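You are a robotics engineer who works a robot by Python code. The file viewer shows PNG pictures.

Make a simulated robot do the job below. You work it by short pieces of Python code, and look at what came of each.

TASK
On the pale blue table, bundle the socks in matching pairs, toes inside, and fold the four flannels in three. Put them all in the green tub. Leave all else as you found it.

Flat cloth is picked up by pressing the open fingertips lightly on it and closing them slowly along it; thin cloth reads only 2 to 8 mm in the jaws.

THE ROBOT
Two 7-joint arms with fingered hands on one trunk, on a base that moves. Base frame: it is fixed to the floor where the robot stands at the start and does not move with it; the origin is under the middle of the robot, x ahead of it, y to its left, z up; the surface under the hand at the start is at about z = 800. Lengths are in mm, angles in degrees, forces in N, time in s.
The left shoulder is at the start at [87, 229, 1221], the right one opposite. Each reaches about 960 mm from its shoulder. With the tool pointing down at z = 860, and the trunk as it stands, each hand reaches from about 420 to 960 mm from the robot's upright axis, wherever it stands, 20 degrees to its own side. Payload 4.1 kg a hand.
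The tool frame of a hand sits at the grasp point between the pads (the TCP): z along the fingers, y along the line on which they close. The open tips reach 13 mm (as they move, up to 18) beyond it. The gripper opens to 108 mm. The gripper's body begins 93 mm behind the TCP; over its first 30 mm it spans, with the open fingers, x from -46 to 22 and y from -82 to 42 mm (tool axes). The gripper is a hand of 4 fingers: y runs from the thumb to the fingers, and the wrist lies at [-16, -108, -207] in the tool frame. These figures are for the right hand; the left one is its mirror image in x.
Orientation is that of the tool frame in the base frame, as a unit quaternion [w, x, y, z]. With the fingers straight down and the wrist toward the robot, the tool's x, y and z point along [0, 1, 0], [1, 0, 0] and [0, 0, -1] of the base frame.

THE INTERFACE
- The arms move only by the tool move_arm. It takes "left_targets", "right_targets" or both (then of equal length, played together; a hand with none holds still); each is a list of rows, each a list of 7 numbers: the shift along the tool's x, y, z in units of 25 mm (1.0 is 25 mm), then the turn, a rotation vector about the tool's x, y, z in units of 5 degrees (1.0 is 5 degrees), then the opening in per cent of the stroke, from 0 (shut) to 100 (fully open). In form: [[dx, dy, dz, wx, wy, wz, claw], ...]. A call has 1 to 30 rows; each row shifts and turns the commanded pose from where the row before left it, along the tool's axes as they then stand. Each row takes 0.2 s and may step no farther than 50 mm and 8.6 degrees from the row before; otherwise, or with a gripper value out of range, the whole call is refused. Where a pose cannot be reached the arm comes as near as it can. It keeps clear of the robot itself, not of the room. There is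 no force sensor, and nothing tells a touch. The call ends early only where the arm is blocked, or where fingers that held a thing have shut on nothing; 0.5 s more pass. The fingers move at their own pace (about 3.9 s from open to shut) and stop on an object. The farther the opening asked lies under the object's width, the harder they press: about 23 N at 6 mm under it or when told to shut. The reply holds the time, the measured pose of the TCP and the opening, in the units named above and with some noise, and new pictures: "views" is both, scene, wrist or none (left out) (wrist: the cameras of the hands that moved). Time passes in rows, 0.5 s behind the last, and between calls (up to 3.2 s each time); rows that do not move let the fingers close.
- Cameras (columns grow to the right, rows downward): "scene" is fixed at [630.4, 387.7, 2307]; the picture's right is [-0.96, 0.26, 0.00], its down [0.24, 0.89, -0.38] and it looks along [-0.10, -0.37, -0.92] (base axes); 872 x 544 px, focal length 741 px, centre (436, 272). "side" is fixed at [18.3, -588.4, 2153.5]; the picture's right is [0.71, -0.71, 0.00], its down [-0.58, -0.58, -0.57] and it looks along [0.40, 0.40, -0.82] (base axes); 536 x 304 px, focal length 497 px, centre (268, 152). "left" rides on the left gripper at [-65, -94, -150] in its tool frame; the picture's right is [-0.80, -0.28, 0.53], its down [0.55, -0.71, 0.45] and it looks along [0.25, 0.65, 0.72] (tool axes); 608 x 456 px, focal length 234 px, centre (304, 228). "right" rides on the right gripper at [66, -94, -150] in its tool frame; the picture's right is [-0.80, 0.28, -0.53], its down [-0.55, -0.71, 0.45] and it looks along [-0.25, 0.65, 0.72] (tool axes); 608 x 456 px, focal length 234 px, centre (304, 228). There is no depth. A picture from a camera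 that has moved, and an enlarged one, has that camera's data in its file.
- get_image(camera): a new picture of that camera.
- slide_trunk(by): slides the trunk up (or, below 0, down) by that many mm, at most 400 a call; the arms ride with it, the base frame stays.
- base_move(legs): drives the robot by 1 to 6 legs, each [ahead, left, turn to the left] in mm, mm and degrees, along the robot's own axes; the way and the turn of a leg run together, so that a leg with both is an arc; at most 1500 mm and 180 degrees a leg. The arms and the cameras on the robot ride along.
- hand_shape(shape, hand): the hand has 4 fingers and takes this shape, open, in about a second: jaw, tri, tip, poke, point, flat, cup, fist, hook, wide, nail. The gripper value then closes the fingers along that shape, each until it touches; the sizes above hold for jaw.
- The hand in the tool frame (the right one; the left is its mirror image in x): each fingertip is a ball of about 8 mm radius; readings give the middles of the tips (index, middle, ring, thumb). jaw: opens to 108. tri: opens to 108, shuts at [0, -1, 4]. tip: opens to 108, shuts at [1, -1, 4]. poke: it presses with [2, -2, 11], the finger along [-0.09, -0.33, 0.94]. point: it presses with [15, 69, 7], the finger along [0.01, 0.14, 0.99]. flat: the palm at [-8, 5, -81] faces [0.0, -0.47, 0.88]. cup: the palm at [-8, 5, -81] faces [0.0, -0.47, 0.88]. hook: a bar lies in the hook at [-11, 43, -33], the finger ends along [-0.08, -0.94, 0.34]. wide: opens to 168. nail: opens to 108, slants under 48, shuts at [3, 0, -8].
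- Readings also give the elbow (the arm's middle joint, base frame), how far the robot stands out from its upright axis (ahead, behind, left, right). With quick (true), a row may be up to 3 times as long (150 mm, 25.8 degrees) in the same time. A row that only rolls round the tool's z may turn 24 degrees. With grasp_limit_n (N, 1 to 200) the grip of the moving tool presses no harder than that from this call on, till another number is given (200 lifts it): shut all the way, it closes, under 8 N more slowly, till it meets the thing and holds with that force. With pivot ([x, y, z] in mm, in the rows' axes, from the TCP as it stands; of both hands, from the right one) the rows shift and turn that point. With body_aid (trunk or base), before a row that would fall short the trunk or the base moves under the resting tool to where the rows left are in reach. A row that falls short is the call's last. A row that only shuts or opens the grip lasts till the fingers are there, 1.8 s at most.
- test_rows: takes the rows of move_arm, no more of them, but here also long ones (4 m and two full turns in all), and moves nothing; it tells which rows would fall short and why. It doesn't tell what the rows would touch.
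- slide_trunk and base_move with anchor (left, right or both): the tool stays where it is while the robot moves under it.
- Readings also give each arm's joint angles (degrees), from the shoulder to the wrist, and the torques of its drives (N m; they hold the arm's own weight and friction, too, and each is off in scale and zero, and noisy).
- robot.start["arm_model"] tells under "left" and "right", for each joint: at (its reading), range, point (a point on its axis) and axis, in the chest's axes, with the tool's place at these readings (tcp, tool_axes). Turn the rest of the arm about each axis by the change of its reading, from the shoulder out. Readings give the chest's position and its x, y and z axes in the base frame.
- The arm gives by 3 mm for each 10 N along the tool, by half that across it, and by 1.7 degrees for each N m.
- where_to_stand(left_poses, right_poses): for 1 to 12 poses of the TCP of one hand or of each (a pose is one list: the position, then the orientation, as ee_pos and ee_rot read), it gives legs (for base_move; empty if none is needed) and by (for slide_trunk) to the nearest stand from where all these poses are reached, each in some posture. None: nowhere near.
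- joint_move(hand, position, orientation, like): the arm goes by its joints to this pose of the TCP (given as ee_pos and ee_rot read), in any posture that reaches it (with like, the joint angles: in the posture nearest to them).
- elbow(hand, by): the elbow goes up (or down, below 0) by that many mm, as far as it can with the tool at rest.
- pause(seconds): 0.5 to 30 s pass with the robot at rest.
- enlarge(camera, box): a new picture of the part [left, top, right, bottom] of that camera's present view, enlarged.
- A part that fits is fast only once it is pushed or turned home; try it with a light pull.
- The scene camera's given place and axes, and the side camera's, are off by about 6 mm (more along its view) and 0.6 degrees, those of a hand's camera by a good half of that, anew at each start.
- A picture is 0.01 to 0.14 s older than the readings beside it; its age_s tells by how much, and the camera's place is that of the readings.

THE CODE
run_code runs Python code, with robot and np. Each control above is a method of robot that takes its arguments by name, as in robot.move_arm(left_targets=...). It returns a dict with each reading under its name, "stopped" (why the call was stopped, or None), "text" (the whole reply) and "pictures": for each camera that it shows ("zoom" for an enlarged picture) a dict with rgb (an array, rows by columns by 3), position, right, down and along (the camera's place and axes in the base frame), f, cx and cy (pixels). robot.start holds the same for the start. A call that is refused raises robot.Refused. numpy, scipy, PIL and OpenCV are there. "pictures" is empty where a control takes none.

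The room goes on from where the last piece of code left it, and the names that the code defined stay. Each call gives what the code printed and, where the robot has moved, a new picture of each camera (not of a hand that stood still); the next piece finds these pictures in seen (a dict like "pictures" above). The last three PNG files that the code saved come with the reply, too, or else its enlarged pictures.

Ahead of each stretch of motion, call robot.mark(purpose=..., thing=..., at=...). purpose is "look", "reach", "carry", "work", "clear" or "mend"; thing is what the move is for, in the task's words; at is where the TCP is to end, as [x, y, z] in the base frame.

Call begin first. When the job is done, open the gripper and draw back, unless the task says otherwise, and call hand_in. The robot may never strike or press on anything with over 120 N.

Request:
begin()

```text
The code runs in /workdir/runs/start0.
clock: 0.0
left_ee_pos: [524.4, 71.1, 1403.4]
left_ee_rot: [0.0, 0.706, 0.708, -0.001]
left_finger_gap: 107.8
left_shape: jaw
left_fingertips: [[-9.2, 60.7, 4.5], [9.6, 60.8, 3.8], [27.5, 61.9, -0.2], [6.8, -60.8, 3.0]]
left_joint angles: [128.2, 57.2, -68.4, 107.5, 101.6, -98.0, 80.4]
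left_joint torques: [17.08, 2.49, 6.9, -8.36, -1.76, 0.22, -0.23]
left_elbow: [325.0, 383.0, 1481.0]
right_ee_pos: [453.8, -310.9, 1393.3]
right_ee_rot: [0.0, 0.708, 0.706, 0.0]
right_finger_gap: 108.0
right_shape: jaw
right_fingertips: [[9.2, 61.6, 3.8], [-9.8, 61.8, 4.8], [-28.0, 62.0, 0.1], [-7.2, -61.2, 1.7]]
right_joint angles: [129.6, 93.5, -78.1, 98.1, -74.9, 97.3, -144.7]
right_joint torques: [12.63, -5.54, 5.3, -4.6, 0.43, -0.71, -0.03]
right_elbow: [176.0, -553.0, 1408.0]
trunk travel left (down, up): [-694.0, 246.0]
robot x, y, heading: [1.0, 0.9, -0.2]
stands out: [610.0, 290.0, 460.0, 620.0]
chest position: [2.5, 7.9, 1188.6]
chest axes: [[1.0, 0.0, -0.0021], [0.0, 1.0, -0.0067], [0.0021, 0.0067, 1.0]]
at 0 s; pictures: scene, right, left, side
```

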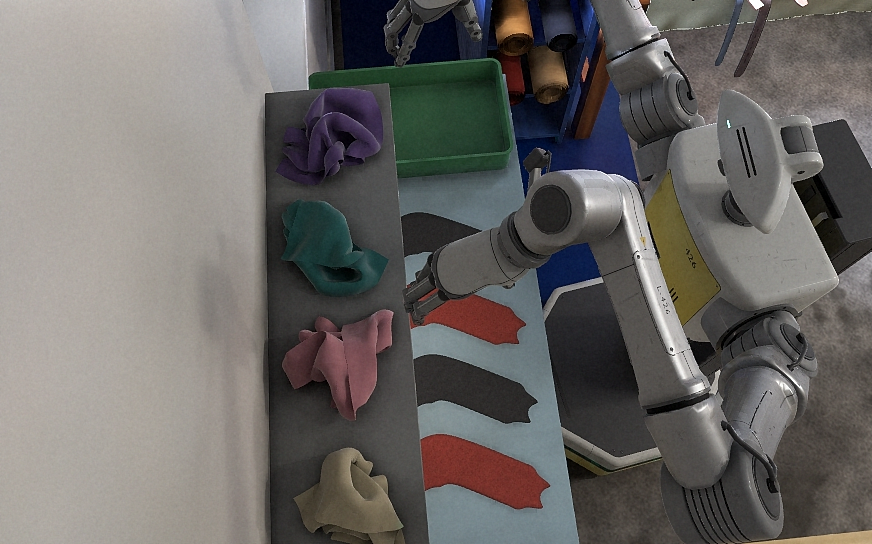

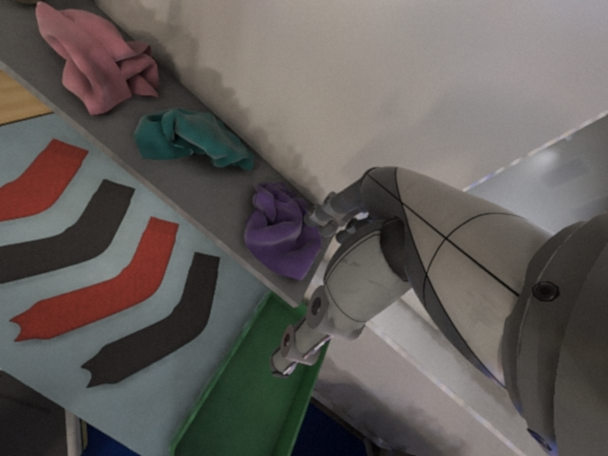

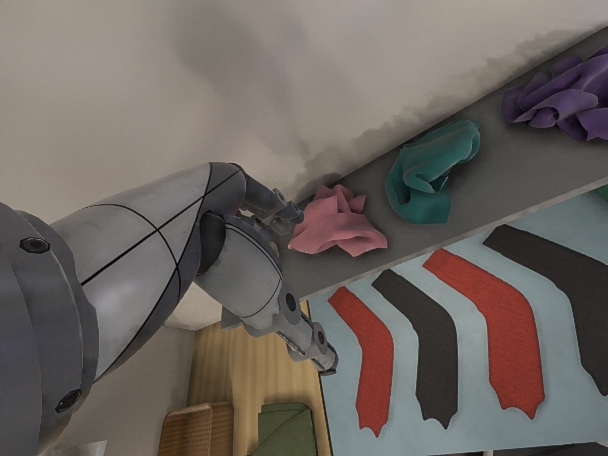

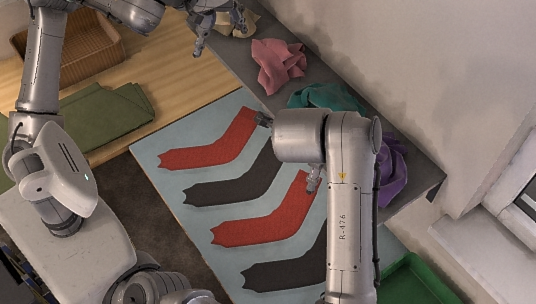

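```python
from PIL import Image
import json
print(robot.start.keys())
print(robot.start['text'])
print(json.dumps(robot.start['arm_model'],default=lambda o:np.array(o).tolist()))
for k,v in robot.start['pictures'].items():
    print(k,{a:(b if a!='rgb' else b.shape) for a,b in v.items()})
S0=robot.start['pictures']
for k in S0:
    im=Image.fromarray(S0[k]['rgb']); im.save(f's0_{k}.png')
r=robot.enlarge(camera='scene',box=[230,30,666,302]); Image.fromarray(r['pictures']['zoom']['rgb']).save('z1.png'); print({a:(b if a!='rgb' else b.shape) for a,b in r['pictures']['zoom'].items()})
r=robot.enlarge(camera='scene',box=[230,272,666,544]); Image.fromarray(r['pictures']['zoom']['rgb']).save('z2.png')
r=robot.enlarge(camera='side',box=[100,0,480,304]); Image.fromarray(r['pictures']['zoom']['rgb']).save('z3.png')
```

```text
dict_keys(['stopped', 'text', 'clock', 'left_ee_pos', 'left_ee_rot', 'left_finger_gap', 'left_shape', 'left_fingertips', 'left_joint angles', 'left_joint torques', 'left_elbow', 'right_ee_pos', 'right_ee_rot', 'right_finger_gap', 'right_shape', 'right_fingertips', 'right_joint angles', 'right_joint torques', 'right_elbow', 'trunk travel left (down, up)', 'robot x, y, heading', 'stands out', 'chest position', 'chest axes', 'pictures', 'arm_model'])
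clock: 0.0
left_ee_pos: [524.4, 71.1, 1403.4]
left_ee_rot: [0.0, 0.706, 0.708, -0.001]
left_finger_gap: 107.8
left_shape: jaw
left_fingertips: [[-9.2, 60.7, 4.5], [9.6, 60.8, 3.8], [27.5, 61.9, -0.2], [6.8, -60.8, 3.0]]
left_joint angles: [128.2, 57.2, -68.4, 107.5, 101.6, -98.0, 80.4]
left_joint torques: [17.08, 2.49, 6.9, -8.36, -1.76, 0.22, -0.23]
left_elbow: [325.0, 383.0, 1481.0]
right_ee_pos: [453.8, -310.9, 1393.3]
right_ee_rot: [0.0, 0.708, 0.706, 0.0]
right_finger_gap: 108.0
right_shape: jaw
right_fingertips: [[9.2, 61.6, 3.8], [-9.8, 61.8, 4.8], [-28.0, 62.0, 0.1], [-7.2, -61.2, 1.7]]
right_joint angles: [129.6, 93.5, -78.1, 98.1, -74.9, 97.3, -144.7]
right_joint torques: [12.63, -5.54, 5.3, -4.6, 0.43, -0.71, -0.03]
right_elbow: [176.0, -553.0, 1408.0]
trunk travel left (down, up): [-694.0, 246.0]
robot x, y, heading: [1.0, 0.9, -0.2]
stands out: [610.0, 290.0, 460.0, 620.0]
chest position: [2.5, 7.9, 1188.6]
chest axes: [[1.0, 0.0, -0.0021], [0.0, 1.0, -0.0067], [0.0021, 0.0067, 1.0]]
{"left": {"at": [128.22, 57.18, -68.37, 107.49, 101.61, -98.04, 80.38], "range": [[-66.0, 170.0], [-23.0, 147.0], [-147.0, 147.0], [2.0, 144.0], [-164.0, 164.0], [-115.0, 115.0], [-172.0, 172.0]], "point": [[67.6, 157.7, 0.4], [84.6, 220.7, 34.4], [153.6, 274.6, 108.8], [322.1, 372.8, 295.3], [347.6, 275.2, 339.8], [409.8, 66.1, 423.7], [443.0, 66.6, 379.9]], "axis": [[0.0006, -0.9533, -0.3019], [-0.6202, -0.2372, 0.7477], [-0.6006, -0.4696, -0.6471], [0.7625, -0.0929, -0.6403], [-0.0489, 0.9785, -0.2002], [-0.7854, -0.1615, -0.5975], [-0.6041, -0.0101, 0.7968]], "slides": [false, false, false, false, false, false, false], "tcp": [518.6, 52.4, 216.9], "tool_axes": [[-0.0015, 0.9999, 0.0115], [1.0, 0.0014, 0.0029], [0.0029, 0.0115, -0.9999]]}, "right": {"at": [129.58, 93.46, -78.13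, 98.14, -74.94, 97.35, -144.7], "range": [[-66.0, 170.0], [-23.0, 147.0], [-147.0, 147.0], [2.0, 144.0], [-164.0, 164.0], [-115.0, 115.0], [-172.0, 172.0]], "point": [[67.6, -173.6, -1.9], [84.2, -236.9, 31.8], [105.2, -338.7, 80.7], [172.9, -562.2, 215.9], [241.3, -528.3, 295.4], [339.0, -348.0, 407.7], [372.3, -347.5, 363.9]], "axis": [[-0.0006, -0.9573, 0.2891], [0.6387, -0.2228, -0.7365], [0.1821, -0.8862, 0.4261], [-0.7789, 0.1345, 0.6126], [0.5684, 0.5644, 0.5987], [-0.4585, 0.8215, -0.3391], [0.6049, 0.009, -0.7963]], "slides": [false, false, false, false, false, false, false], "tcp": [448.0, -329.4, 201.4], "tool_axes": [[0.002, 0.9999, 0.0128], [1.0, -0.0021, 0.0038], [0.0038, 0.0128, -0.9999]]}}
scene {'position': array([ 630.4,  387.7, 2307. ]), 'right': array([-0.9647,  0.2635,  0.    ]), 'down': array([ 0.2436,  0.8916, -0.3818]), 'along': array([-0.1006, -0.3683, -0.9243]), 'f': 741.4, 'cx': 436.0, 'cy': 272.0, 'age_s': 0.091, 'rgb': (544, 872, 3)}
right {'position': array([ 361.2, -246. , 1543.6]), 'right': array([ 0.2814, -0.7973,  0.5341]), 'down': array([-0.7069, -0.5486, -0.4465]), 'along': array([ 0.6489, -0.2519, -0.718 ]), 'f': 234.0, 'cx': 304.0, 'cy': 228.0, 'age_s': 0.037, 'rgb': (456, 608, 3)}
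left {'position': array([ 430.7,    4.4, 1554.9]), 'right': array([-0.2824, -0.8001, -0.5292]), 'down': array([-0.7069,  0.5465, -0.4489]), 'along': array([ 0.6485,  0.2474, -0.7199]), 'f': 234.0, 'cx': 304.0, 'cy': 228.0, 'age_s': 0.049, 'rgb': (456, 608, 3)}
side {'position': array([  18.3, -588.4, 2153.5]), 'right': array([ 0.706 , -0.7082,  0.    ]), 'down': array([-0.5822, -0.5805, -0.5693]), 'along': array([ 0.4032,  0.4019, -0.8221]), 'f': 497.1, 'cx': 268.0, 'cy': 152.0, 'age_s': 0.105, 'rgb': (304, 536, 3)}
{'position': array([ 630.4,  387.7, 2307. ]), 'right': array([-0.9647,  0.2635,  0.    ]), 'down': array([ 0.2436,  0.8916, -0.3818]), 'along': array([-0.1006, -0.3683, -0.9243]), 'f': 1482.9, 'cx': 412.0, 'cy': 484.0, 'age_s': 0.091, 'rgb': (544, 872, 3)}
at 0 s; pictures: z1.png, z2.png, z3.png
```

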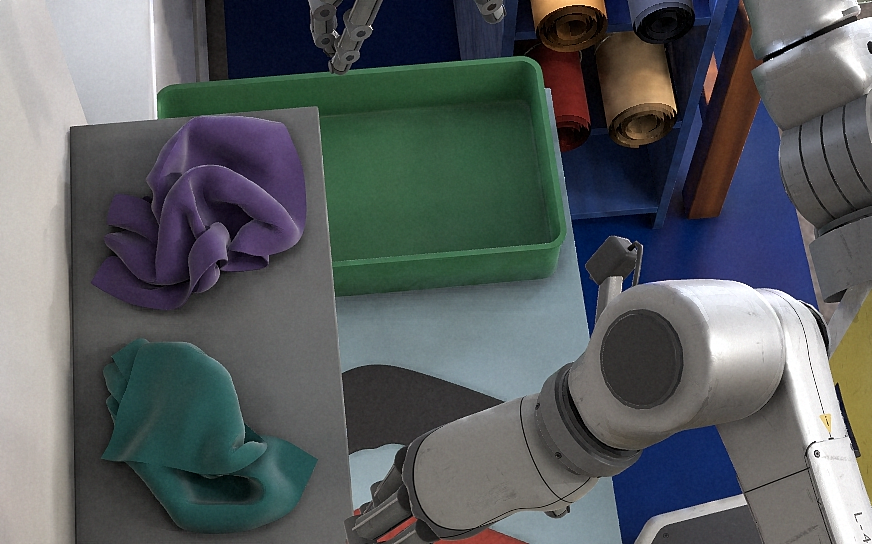

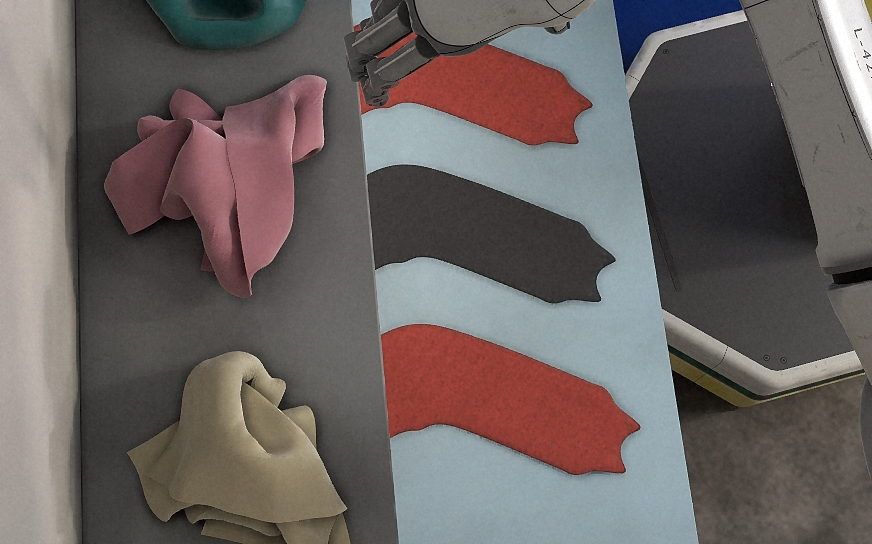

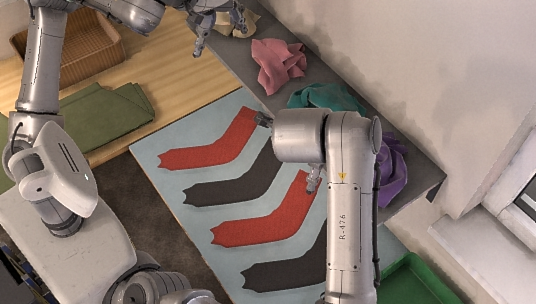

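```python
def ray(c,u,v):
    d=np.array(c['along'])+np.array(c['right'])*(u-c['cx'])/c['f']+np.array(c['down'])*(v-c['cy'])/c['f']
    return np.array(c['position'],float),d/np.linalg.norm(d)
def onz(c,u,v,z):
    p,d=ray(c,u,v); return p+d*(z-p[2])/d[2]
def proj(c,P):
    P=np.array(P,float)-c['position']; z=P@c['along']
    return np.stack([c['cx']+c['f']*(P@c['right'])/z, c['cy']+c['f']*(P@c['down'])/z],-1)
def tri(*obs):
    A=np.zeros((3,3));b=np.zeros(3);R=[]
    for c,u,v in obs:
        p,d=ray(c,u,v);M=np.eye(3)-np.outer(d,d);A+=M;b+=M@p;R.append((p,M))
    X=np.linalg.solve(A,b)
    return X.round(1),[round(float(np.linalg.norm(M@(X-p))),1) for p,M in R]
def zoom(cam,box,name):
    r=robot.enlarge(camera=cam,box=box); z=r['pictures']['zoom']; Image.fromarray(z['rgb']).save(name); return z
Zs=zoom('side',[110,80,350,216],'z1.png')
Zl=zoom('left',[290,190,608,456],'z2.png')
Zr=zoom('right',[0,100,400,456],'z3.png')
for z in (Zs,Zl,Zr): print(z['rgb'].shape,z['f'],z['cx'],z['cy'])
```

```text
(304, 536, 3) 1110.3 352.9 160.9
(456, 608, 3) 401.1 86.9 65.1
(456, 608, 3) 299.7 389.4 164.0
at 0 s; pictures: z1.png, z2.png, z3.png
```

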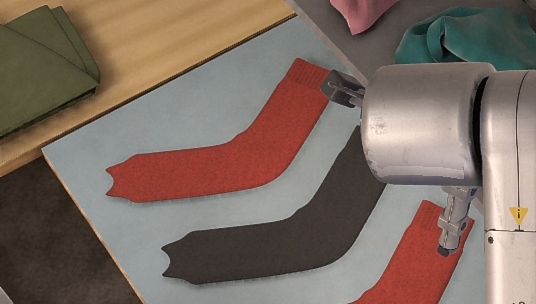

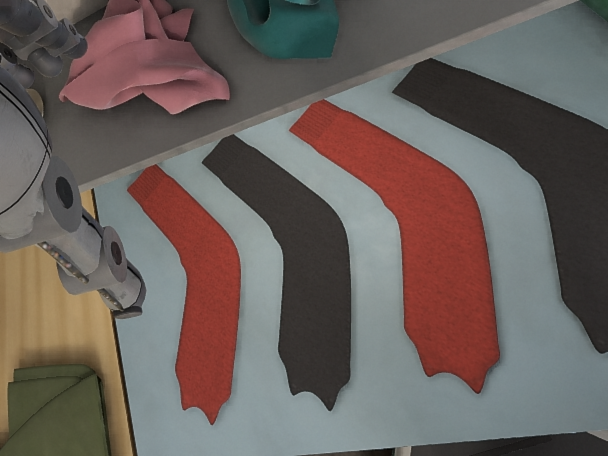

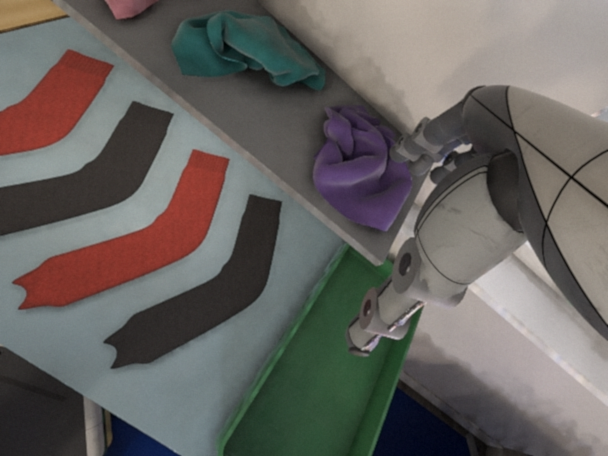

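```python
sc,sd,L,R=S0['scene'],S0['side'],S0['left'],S0['right']
print('red1 toe a',tri((sc,550,485),(Zs,106,196),(Zl,212,424)))
print('red1 toe b',tri((sc,543,508),(Zs,106,168),(Zl,185,409)))
print('blk1 toe a',tri((sc,537,402),(Zs,163,275),(Zl,331,410)))
print('red2 toe a',tri((sc,526,324),(Zr,19,307),(Zl,479,393)))
print('red2 toe b',tri((sc,519,343),(Zr,13,282),(Zl,429,376)))
print('red2 cuff a',tri((Zr,193,150),(Zl,290,129),(Zs,424,200)))
print('blk2 cuff a',tri((Zr,249,195),(Zl,392,92)))
print('red1 cuff a',tri((Zr,68,49),(Zl,127,190),(Zs,297,58)))
print('shelf corner near right',tri((sc,389,84),(Zr,380,265),(sd,380,221)))
print('shelf corner far right',tri((sc,265,94),(sd,446,176)))
print('pink tip',tri((sc,354,419),(sd,270,96)), tri((sc,392,311),(sd,270,96)),tri((sc,392,311),(R,93,115),(sd,270,96)))
for z in (790,800,810):
  print(z,'table near edge',[onz(sc,*p,z).round() for p in [(506,76),(540,290),(580,543)]],onz(sd,129,146,z).round(),onz(sd,243,86,z).round())
```

```text
red1 toe a (array([381.3, 282.8, 810. ]), [9.9, 5.4, 8.4])
red1 toe b (array([408.6, 317.8, 812.8]), [10.6, 5.1, 6.1])
blk1 toe a (array([355.1, 121.5, 813.1]), [9.9, 4.7, 7.8])
red2 toe a (array([336. , -35.2, 846.9]), [13.7, 10.2, 4.0])
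red2 toe b (array([360.5,  -1.8, 840.1]), [13.1, 9.4, 4.3])
red2 cuff a (array([708.9, -43.8, 803.5]), [7.5, 1.9, 6.3])
blk2 cuff a (array([ 674.3, -200.2,  828.2]), [0.0, 0.0])
red1 cuff a (array([757.1, 276.2, 814.5]), [7.6, 2.8, 8.3])
shelf corner near right (array([ 507.7, -410.8, 1220.8]), [10.4, 13.5, 13.3])
shelf corner far right (array([ 713.1, -455.7, 1214.3]), [0.7, 0.7])
pink tip (array([ 706.9,  101.6, 1033.9]), [8.8, 8.8]) (array([ 599.8,   -7.5, 1209.9]), [6.0, 6.0]) (array([ 600.6,   -6.6, 1215.9]), [7.2, 5.0, 6.8])
790 table near edge [array([ 159., -679.,  790.]), array([ 257., -116.,  790.]), array([347., 400., 790.])] [374. 427. 790.] [831. 351. 790.]
800 table near edge [array([ 162., -672.,  800.]), array([ 259., -112.,  800.]), array([349., 400., 800.])] [372. 419. 800.] [825. 345. 800.]
810 table near edge [array([ 165., -665.,  810.]), array([ 262., -109.,  810.]), array([350., 400., 810.])] [369. 412. 810.] [819. 338. 810.]
at 0 s; pictures: none, as the robot has not moved
```

```python
import time,cv2,os
print(os.cpu_count())
TH=np.radians(-9.9)
U=np.array([np.cos(TH),np.sin(TH),0]);V=np.array([-np.sin(TH),np.cos(TH),0]);W=np.array([0,0,1.])
def T2B(u,v,z): return U*u+V*v+W*z
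def B2T(P): P=np.array(P,float); return np.stack([P@U,P@V,P@W],-1)
def ortho(c,z,u0,u1,v0,v1,s=1.0,grid=50,name=None):
    # picture: up = +u (away from the robot), left = +v
    H=int((u1-u0)*s);Wd=int((v1-v0)*s)
    uu=u1-(np.arange(H)+.5)/s; vv=v1-(np.arange(Wd)+.5)/s
    P=uu[:,None,None]*U+vv[None,:,None]*V+W*z
    q=proj(c,P).astype(np.float32)-0.5
    dep=(P-c['position'])@c['along']; q[dep<=0]=-10
    im=cv2.remap(np.ascontiguousarray(c['rgb']),q[...,0],q[...,1],cv2.INTER_CUBIC)
    if grid:
        ov=im.copy()
        for u in np.arange(np.ceil(u0/grid)*grid,u1,grid):
            y=int((u1-u)*s); cv2.line(ov,(0,y),(Wd,y),(255,255,0),1)
        for v in np.arange(np.ceil(v0/grid)*grid,v1,grid):
            x=int((v1-v)*s); cv2.line(ov,(x,0),(x,H),(255,255,0),1)
        im=cv2.addWeighted(ov,.25,im,.75,0)
        for u in np.arange(np.ceil(u0/grid)*grid,u1,grid):
            y=int((u1-u)*s); cv2.putText(im,str(int(u)),(2,y-2),0,.38,(255,255,0),1)
        for v in np.arange(np.ceil(v0/grid)*grid,v1,grid):
            x=int((v1-v)*s); cv2.putText(im,str(int(v)),(x+2,H-4),0,.38,(255,255,0),1)
    if name: Image.fromarray(im).save(name)
    return im
a=ortho(sc,805,200,850,-700,550,0.9);b=ortho(sd,805,200,850,-700,550,0.9)
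Image.fromarray(np.vstack([a,b])).save('o1.png')
a=ortho(L,805,200,850,-700,550,0.9);b=ortho(R,805,200,850,-700,550,0.9)
Image.fromarray(np.vstack([a,b])).save('o2.png')
ims=[ortho(c,1220,520,830,-400,500,1.1) for c in (sc,sd,L,R)]
Image.fromarray(np.vstack(ims)).save('o3.png')
```

```text
2
at 0 s; pictures: o1.png, o2.png, o3.png
```

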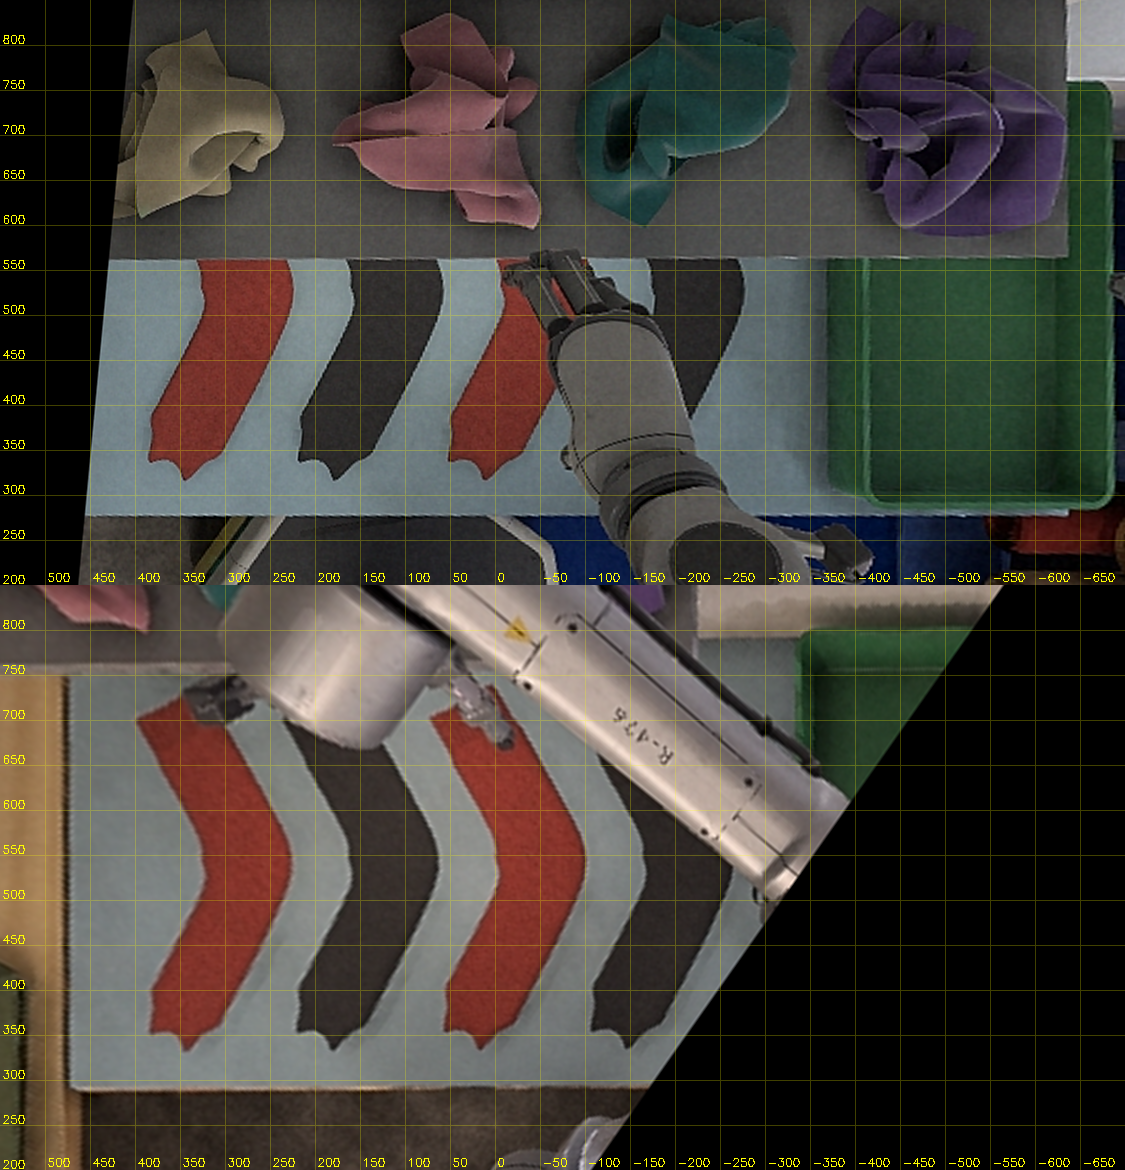

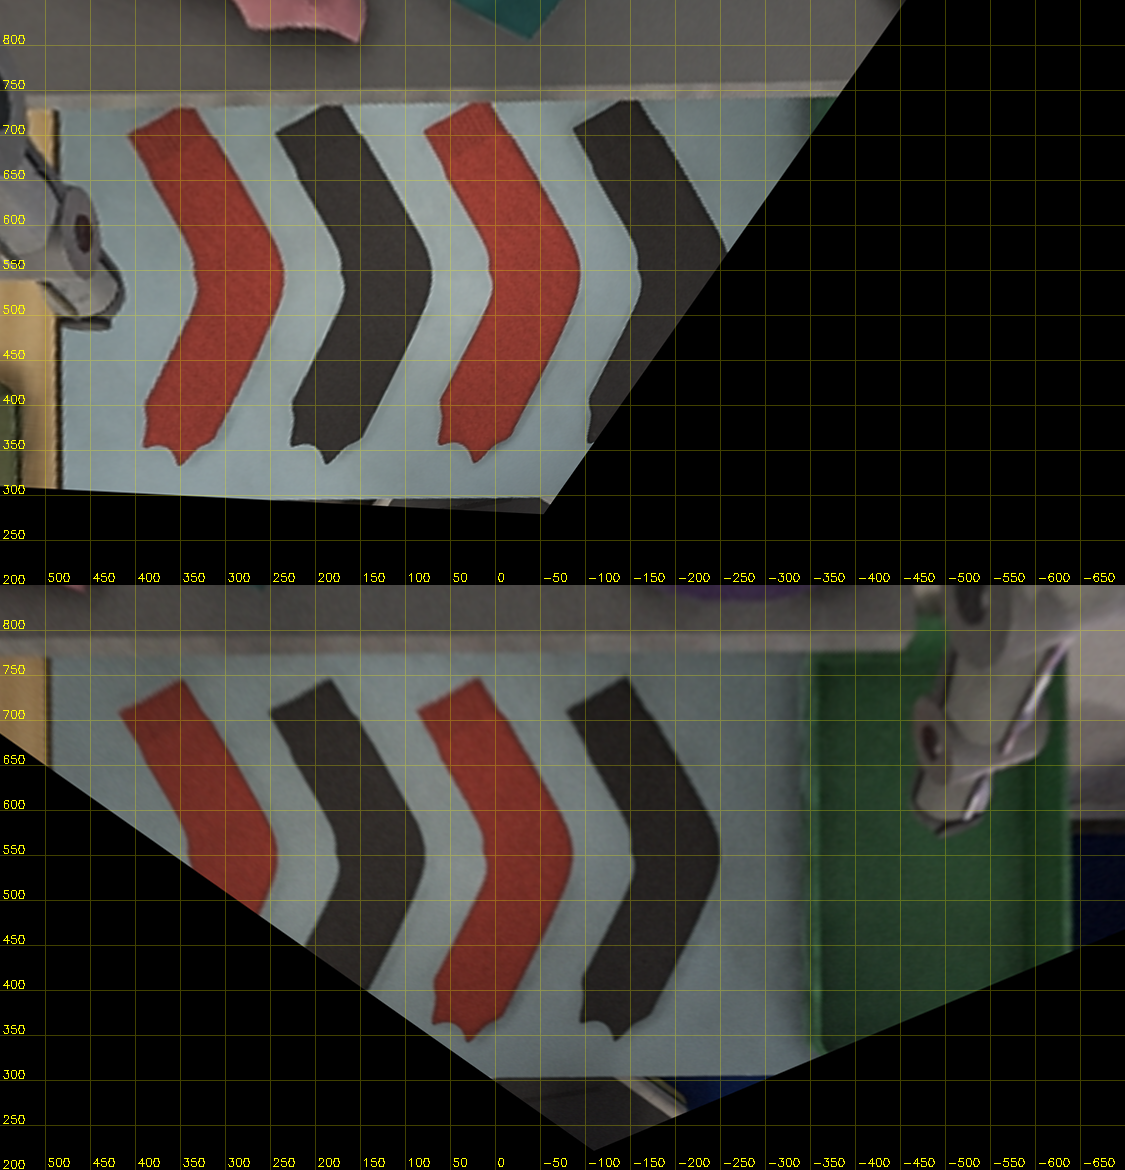

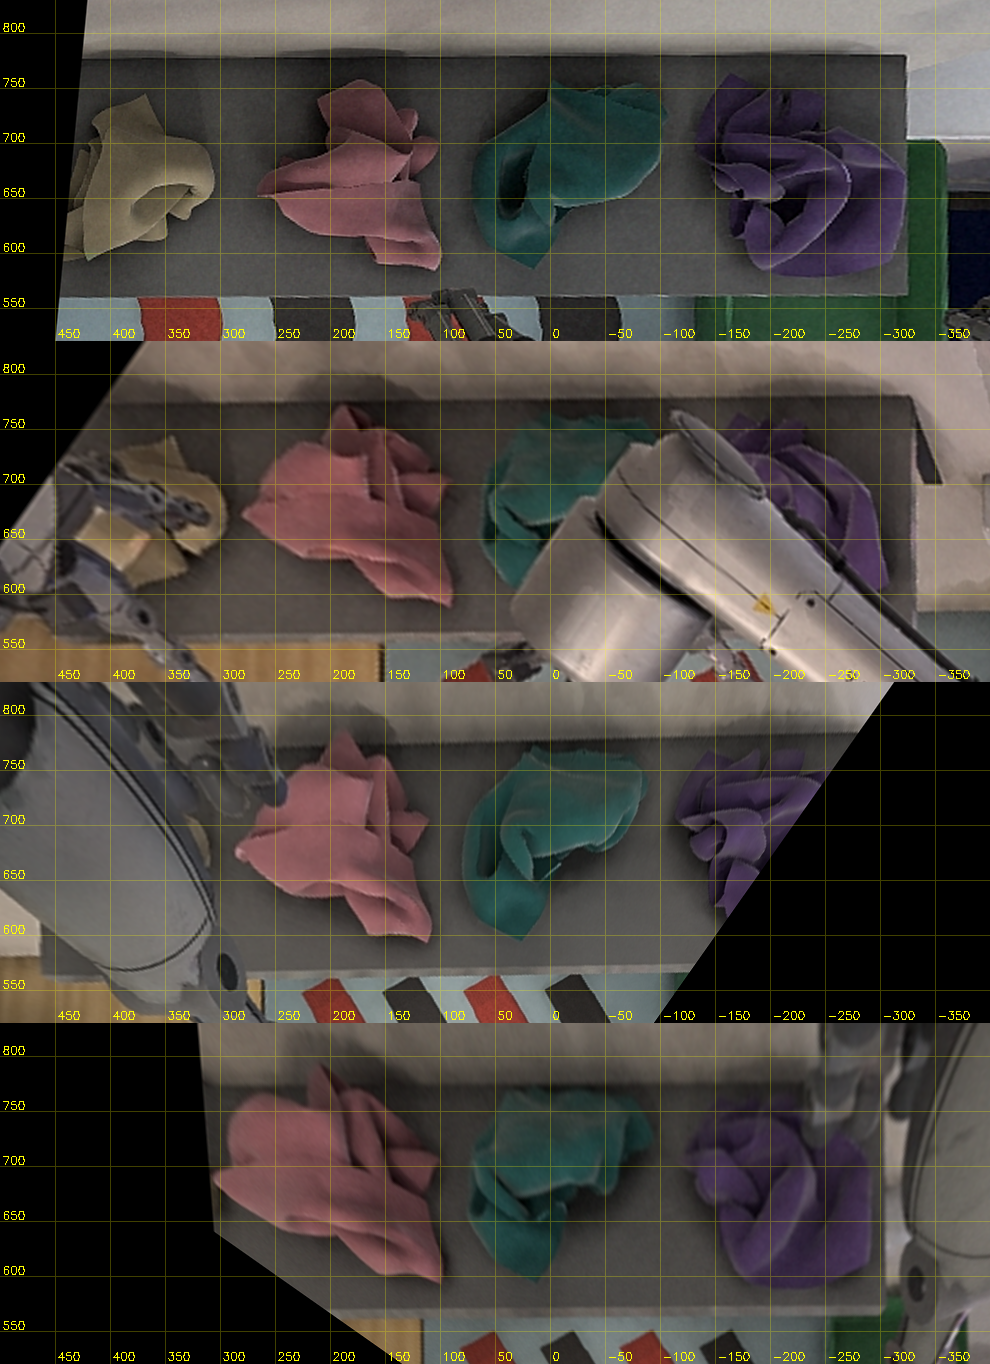

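```python
SZ={'scene':(872,544),'side':(536,304),'left':(608,456),'right':(608,456)}
def zoom_pts(cam,c,Ps,pad=6):
    q=proj(c,np.array(Ps)); w,h=SZ[cam]
    x0,y0=q.min(0)-pad; x1,y1=q.max(0)+pad
    cx,cy=(x0+x1)/2,(y0+y1)/2; bw=max(x1-x0,(y1-y0)*w/h,w/6); bw=min(bw,w); bh=bw*h/w
    x0=np.clip(cx-bw/2,0,w-bw); y0=np.clip(cy-bh/2,0,h-bh)
    box=[int(x0),int(y0),int(min(w,round(x0+bw))),int(min(h,round(y0+bh)))]
    return robot.enlarge(camera=cam,box=box)['pictures']['zoom']
feats={}
base={'toeA':((333,348),(-1,0)),'toeB':((350,386),(-.6,.8)),'cuffL':((703,403),(-.1,1)),'cuffR':((740,343),(1,-.2))}
vis={'scene':[(0,'toeA'),(0,'toeB'),(1,'toeA'),(1,'toeB'),(2,'toeA'),(2,'toeB')],
 'side':[(k,n) for k in range(4) for n in ('toeA','toeB')]+[(0,'cuffL'),(2,'cuffL')],
 'left':[(k,n) for k in range(3) for n in ('toeA','toeB')]+[(k,'cuffL') for k in range(4)],
 'right':[(k,n) for k in (2,3) for n in ('toeA','toeB')]+[(k,n) for k in range(4) for n in ('cuffL','cuffR')]}
tiles=[]
for cam in vis:
    for k,n in vis[cam]:
        (u,v),d=base[n]; v=v-164*k
        if cam=='scene': u-=12; v-=4
        if cam=='right': u+=10; v+=10
        h=28
        z=zoom_pts(cam,S0[cam],[T2B(u+a,v+b,805) for a in(-h,h) for b in(-h,h)])
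        s=3; im=ortho(z,805,u-h,u+h,v-h,v+h,s,grid=0)
        g=cv2.GaussianBlur(im[...,1].astype(np.float32),(0,0),1.5)
        ok=im.sum(2)>0
        lo,hi=np.percentile(g[ok],5),np.percentile(g[ok],70)
        m=((g<(lo+hi)/2)&ok).astype(np.uint8)
        m=cv2.morphologyEx(m,cv2.MORPH_OPEN,np.ones((3,3)))
        ys,xs=np.nonzero(m); uu=u+h-(ys+.5)/s; vv=v+h-(xs+.5)/s
        keep=np.hypot(uu-u,vv-v)<20
        sco=uu*d[0]+vv*d[1]; sco[~keep]=-1e9
        i=sco>sco.max()-0.7; pu,pv=uu[i].mean(),vv[i].mean()
        feats[(cam,k,n)]=proj(S0[cam],T2B(pu,pv,805))
        cv2.circle(im,(int((v+h-pv)*s),int((u+h-pu)*s)),3,(0,255,0),1); cv2.putText(im,f'{cam}{k}{n}',(2,12),0,.4,(255,255,0),1)
        tiles.append(im)
while len(tiles)%7: tiles.append(np.zeros_like(tiles[0]))
Image.fromarray(np.vstack([np.hstack(tiles[i:i+7]) for i in range(0,len(tiles),7)])).save('o1.png')
za=zoom('scene',[250,60,420,166],'z1.png'); zb=zoom('side',[340,150,480,230],'z2.png')
```

```text
at 0 s; pictures: o1.png, z1.png, z2.png
```

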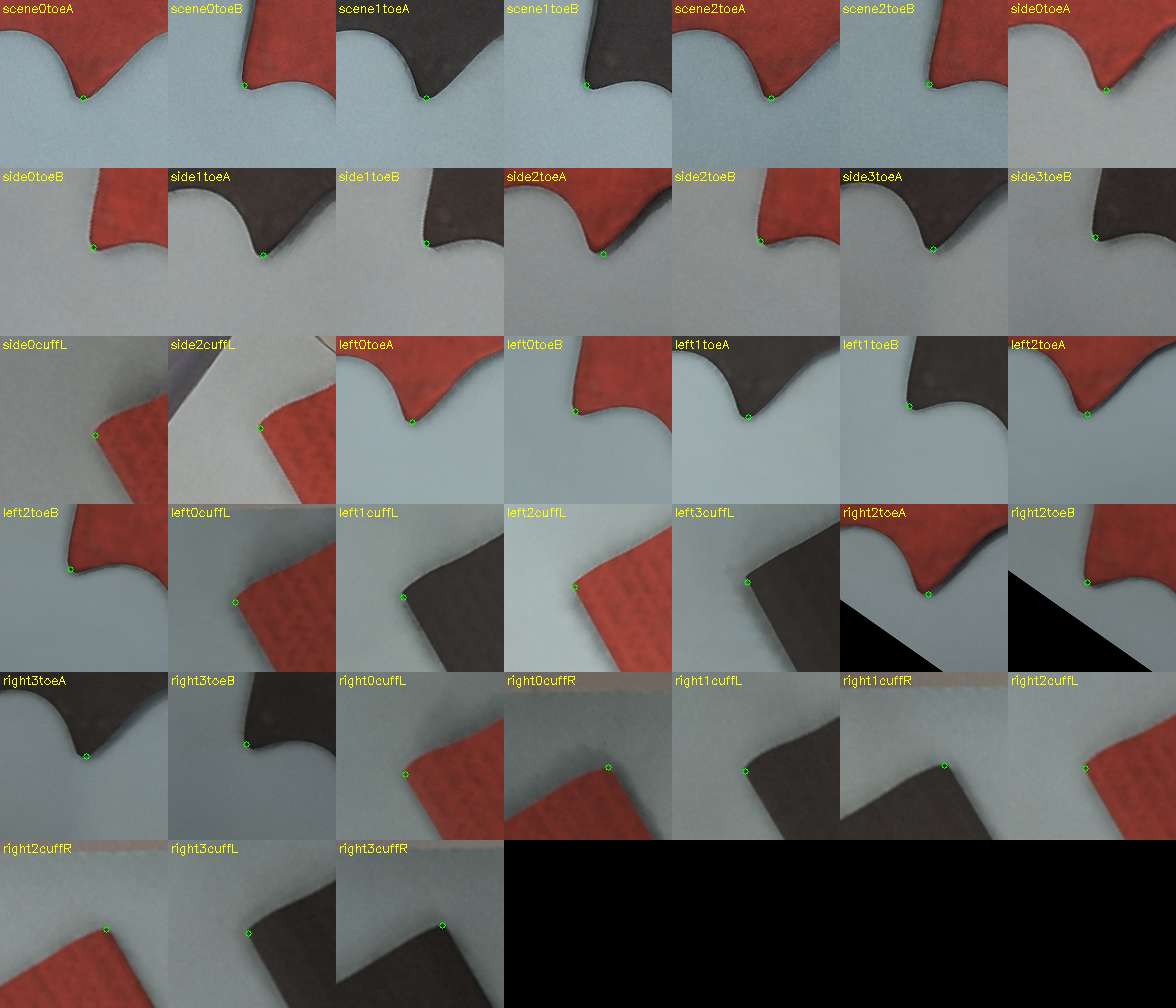

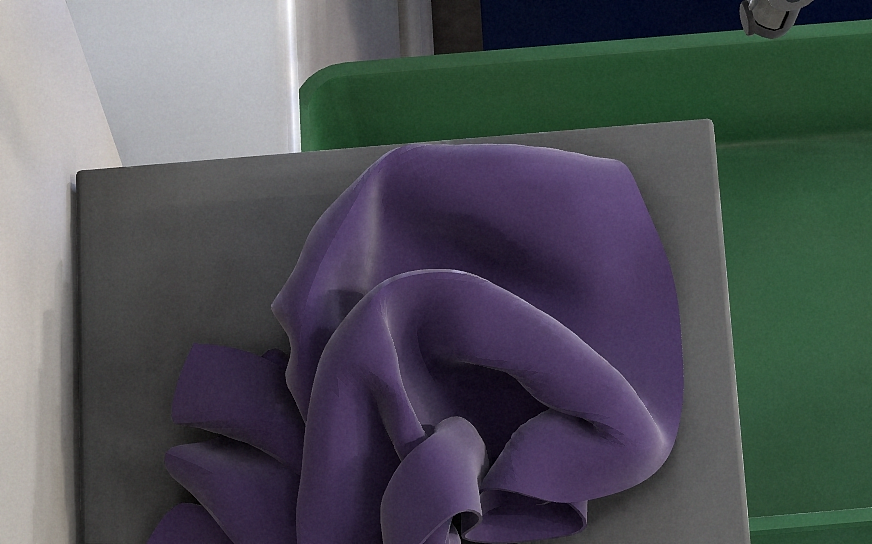

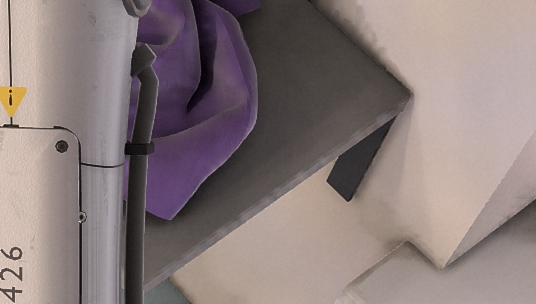

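```python
FL={'beige':(665,385),'pink':(675,185),'teal':(675,-15),'purple':(675,-225)}
FZ={}
for n,(u,v) in FL.items():
    for cam in ('scene','side','left','right'):
        try:
            FZ[n,cam]=zoom_pts(cam,S0[cam],[T2B(u+a,v+b,z) for a in(-95,95) for b in(-100,100) for z in (1215,1250)],pad=0)
        except Exception as e: print(n,cam,e)
def sheet(items,name,cols=2,H=544,Wd=872):
    t=[]
    for z in items:
        im=z['rgb'] if isinstance(z,dict) else z
        a=np.zeros((H,Wd,3),np.uint8); a[:min(H,im.shape[0]),:min(Wd,im.shape[1])]=im[:H,:Wd]; t.append(a)
    while len(t)%cols: t.append(np.zeros_like(t[0]))
    Image.fromarray(np.vstack([np.hstack(t[i:i+cols]) for i in range(0,len(t),cols)])).save(name)
def gam(im,g=0.7): return (255*(im/255.)**g).astype(np.uint8)
def sheet4(n,name):
    a=np.zeros((1000,1480,3),np.uint8)
    a[:544,:872]=FZ[n,'scene']['rgb']; a[:304,872:872+536]=FZ[n,'side']['rgb']; a[544:,:608]=FZ[n,'left']['rgb']; a[544:,872:]=FZ[n,'right']['rgb']
    Image.fromarray(gam(a)).save(name)
sheet4('pink','z1.png');sheet4('teal','z2.png');sheet4('purple','z3.png')
```

```text
at 0 s; pictures: z1.png, z2.png, z3.png
```

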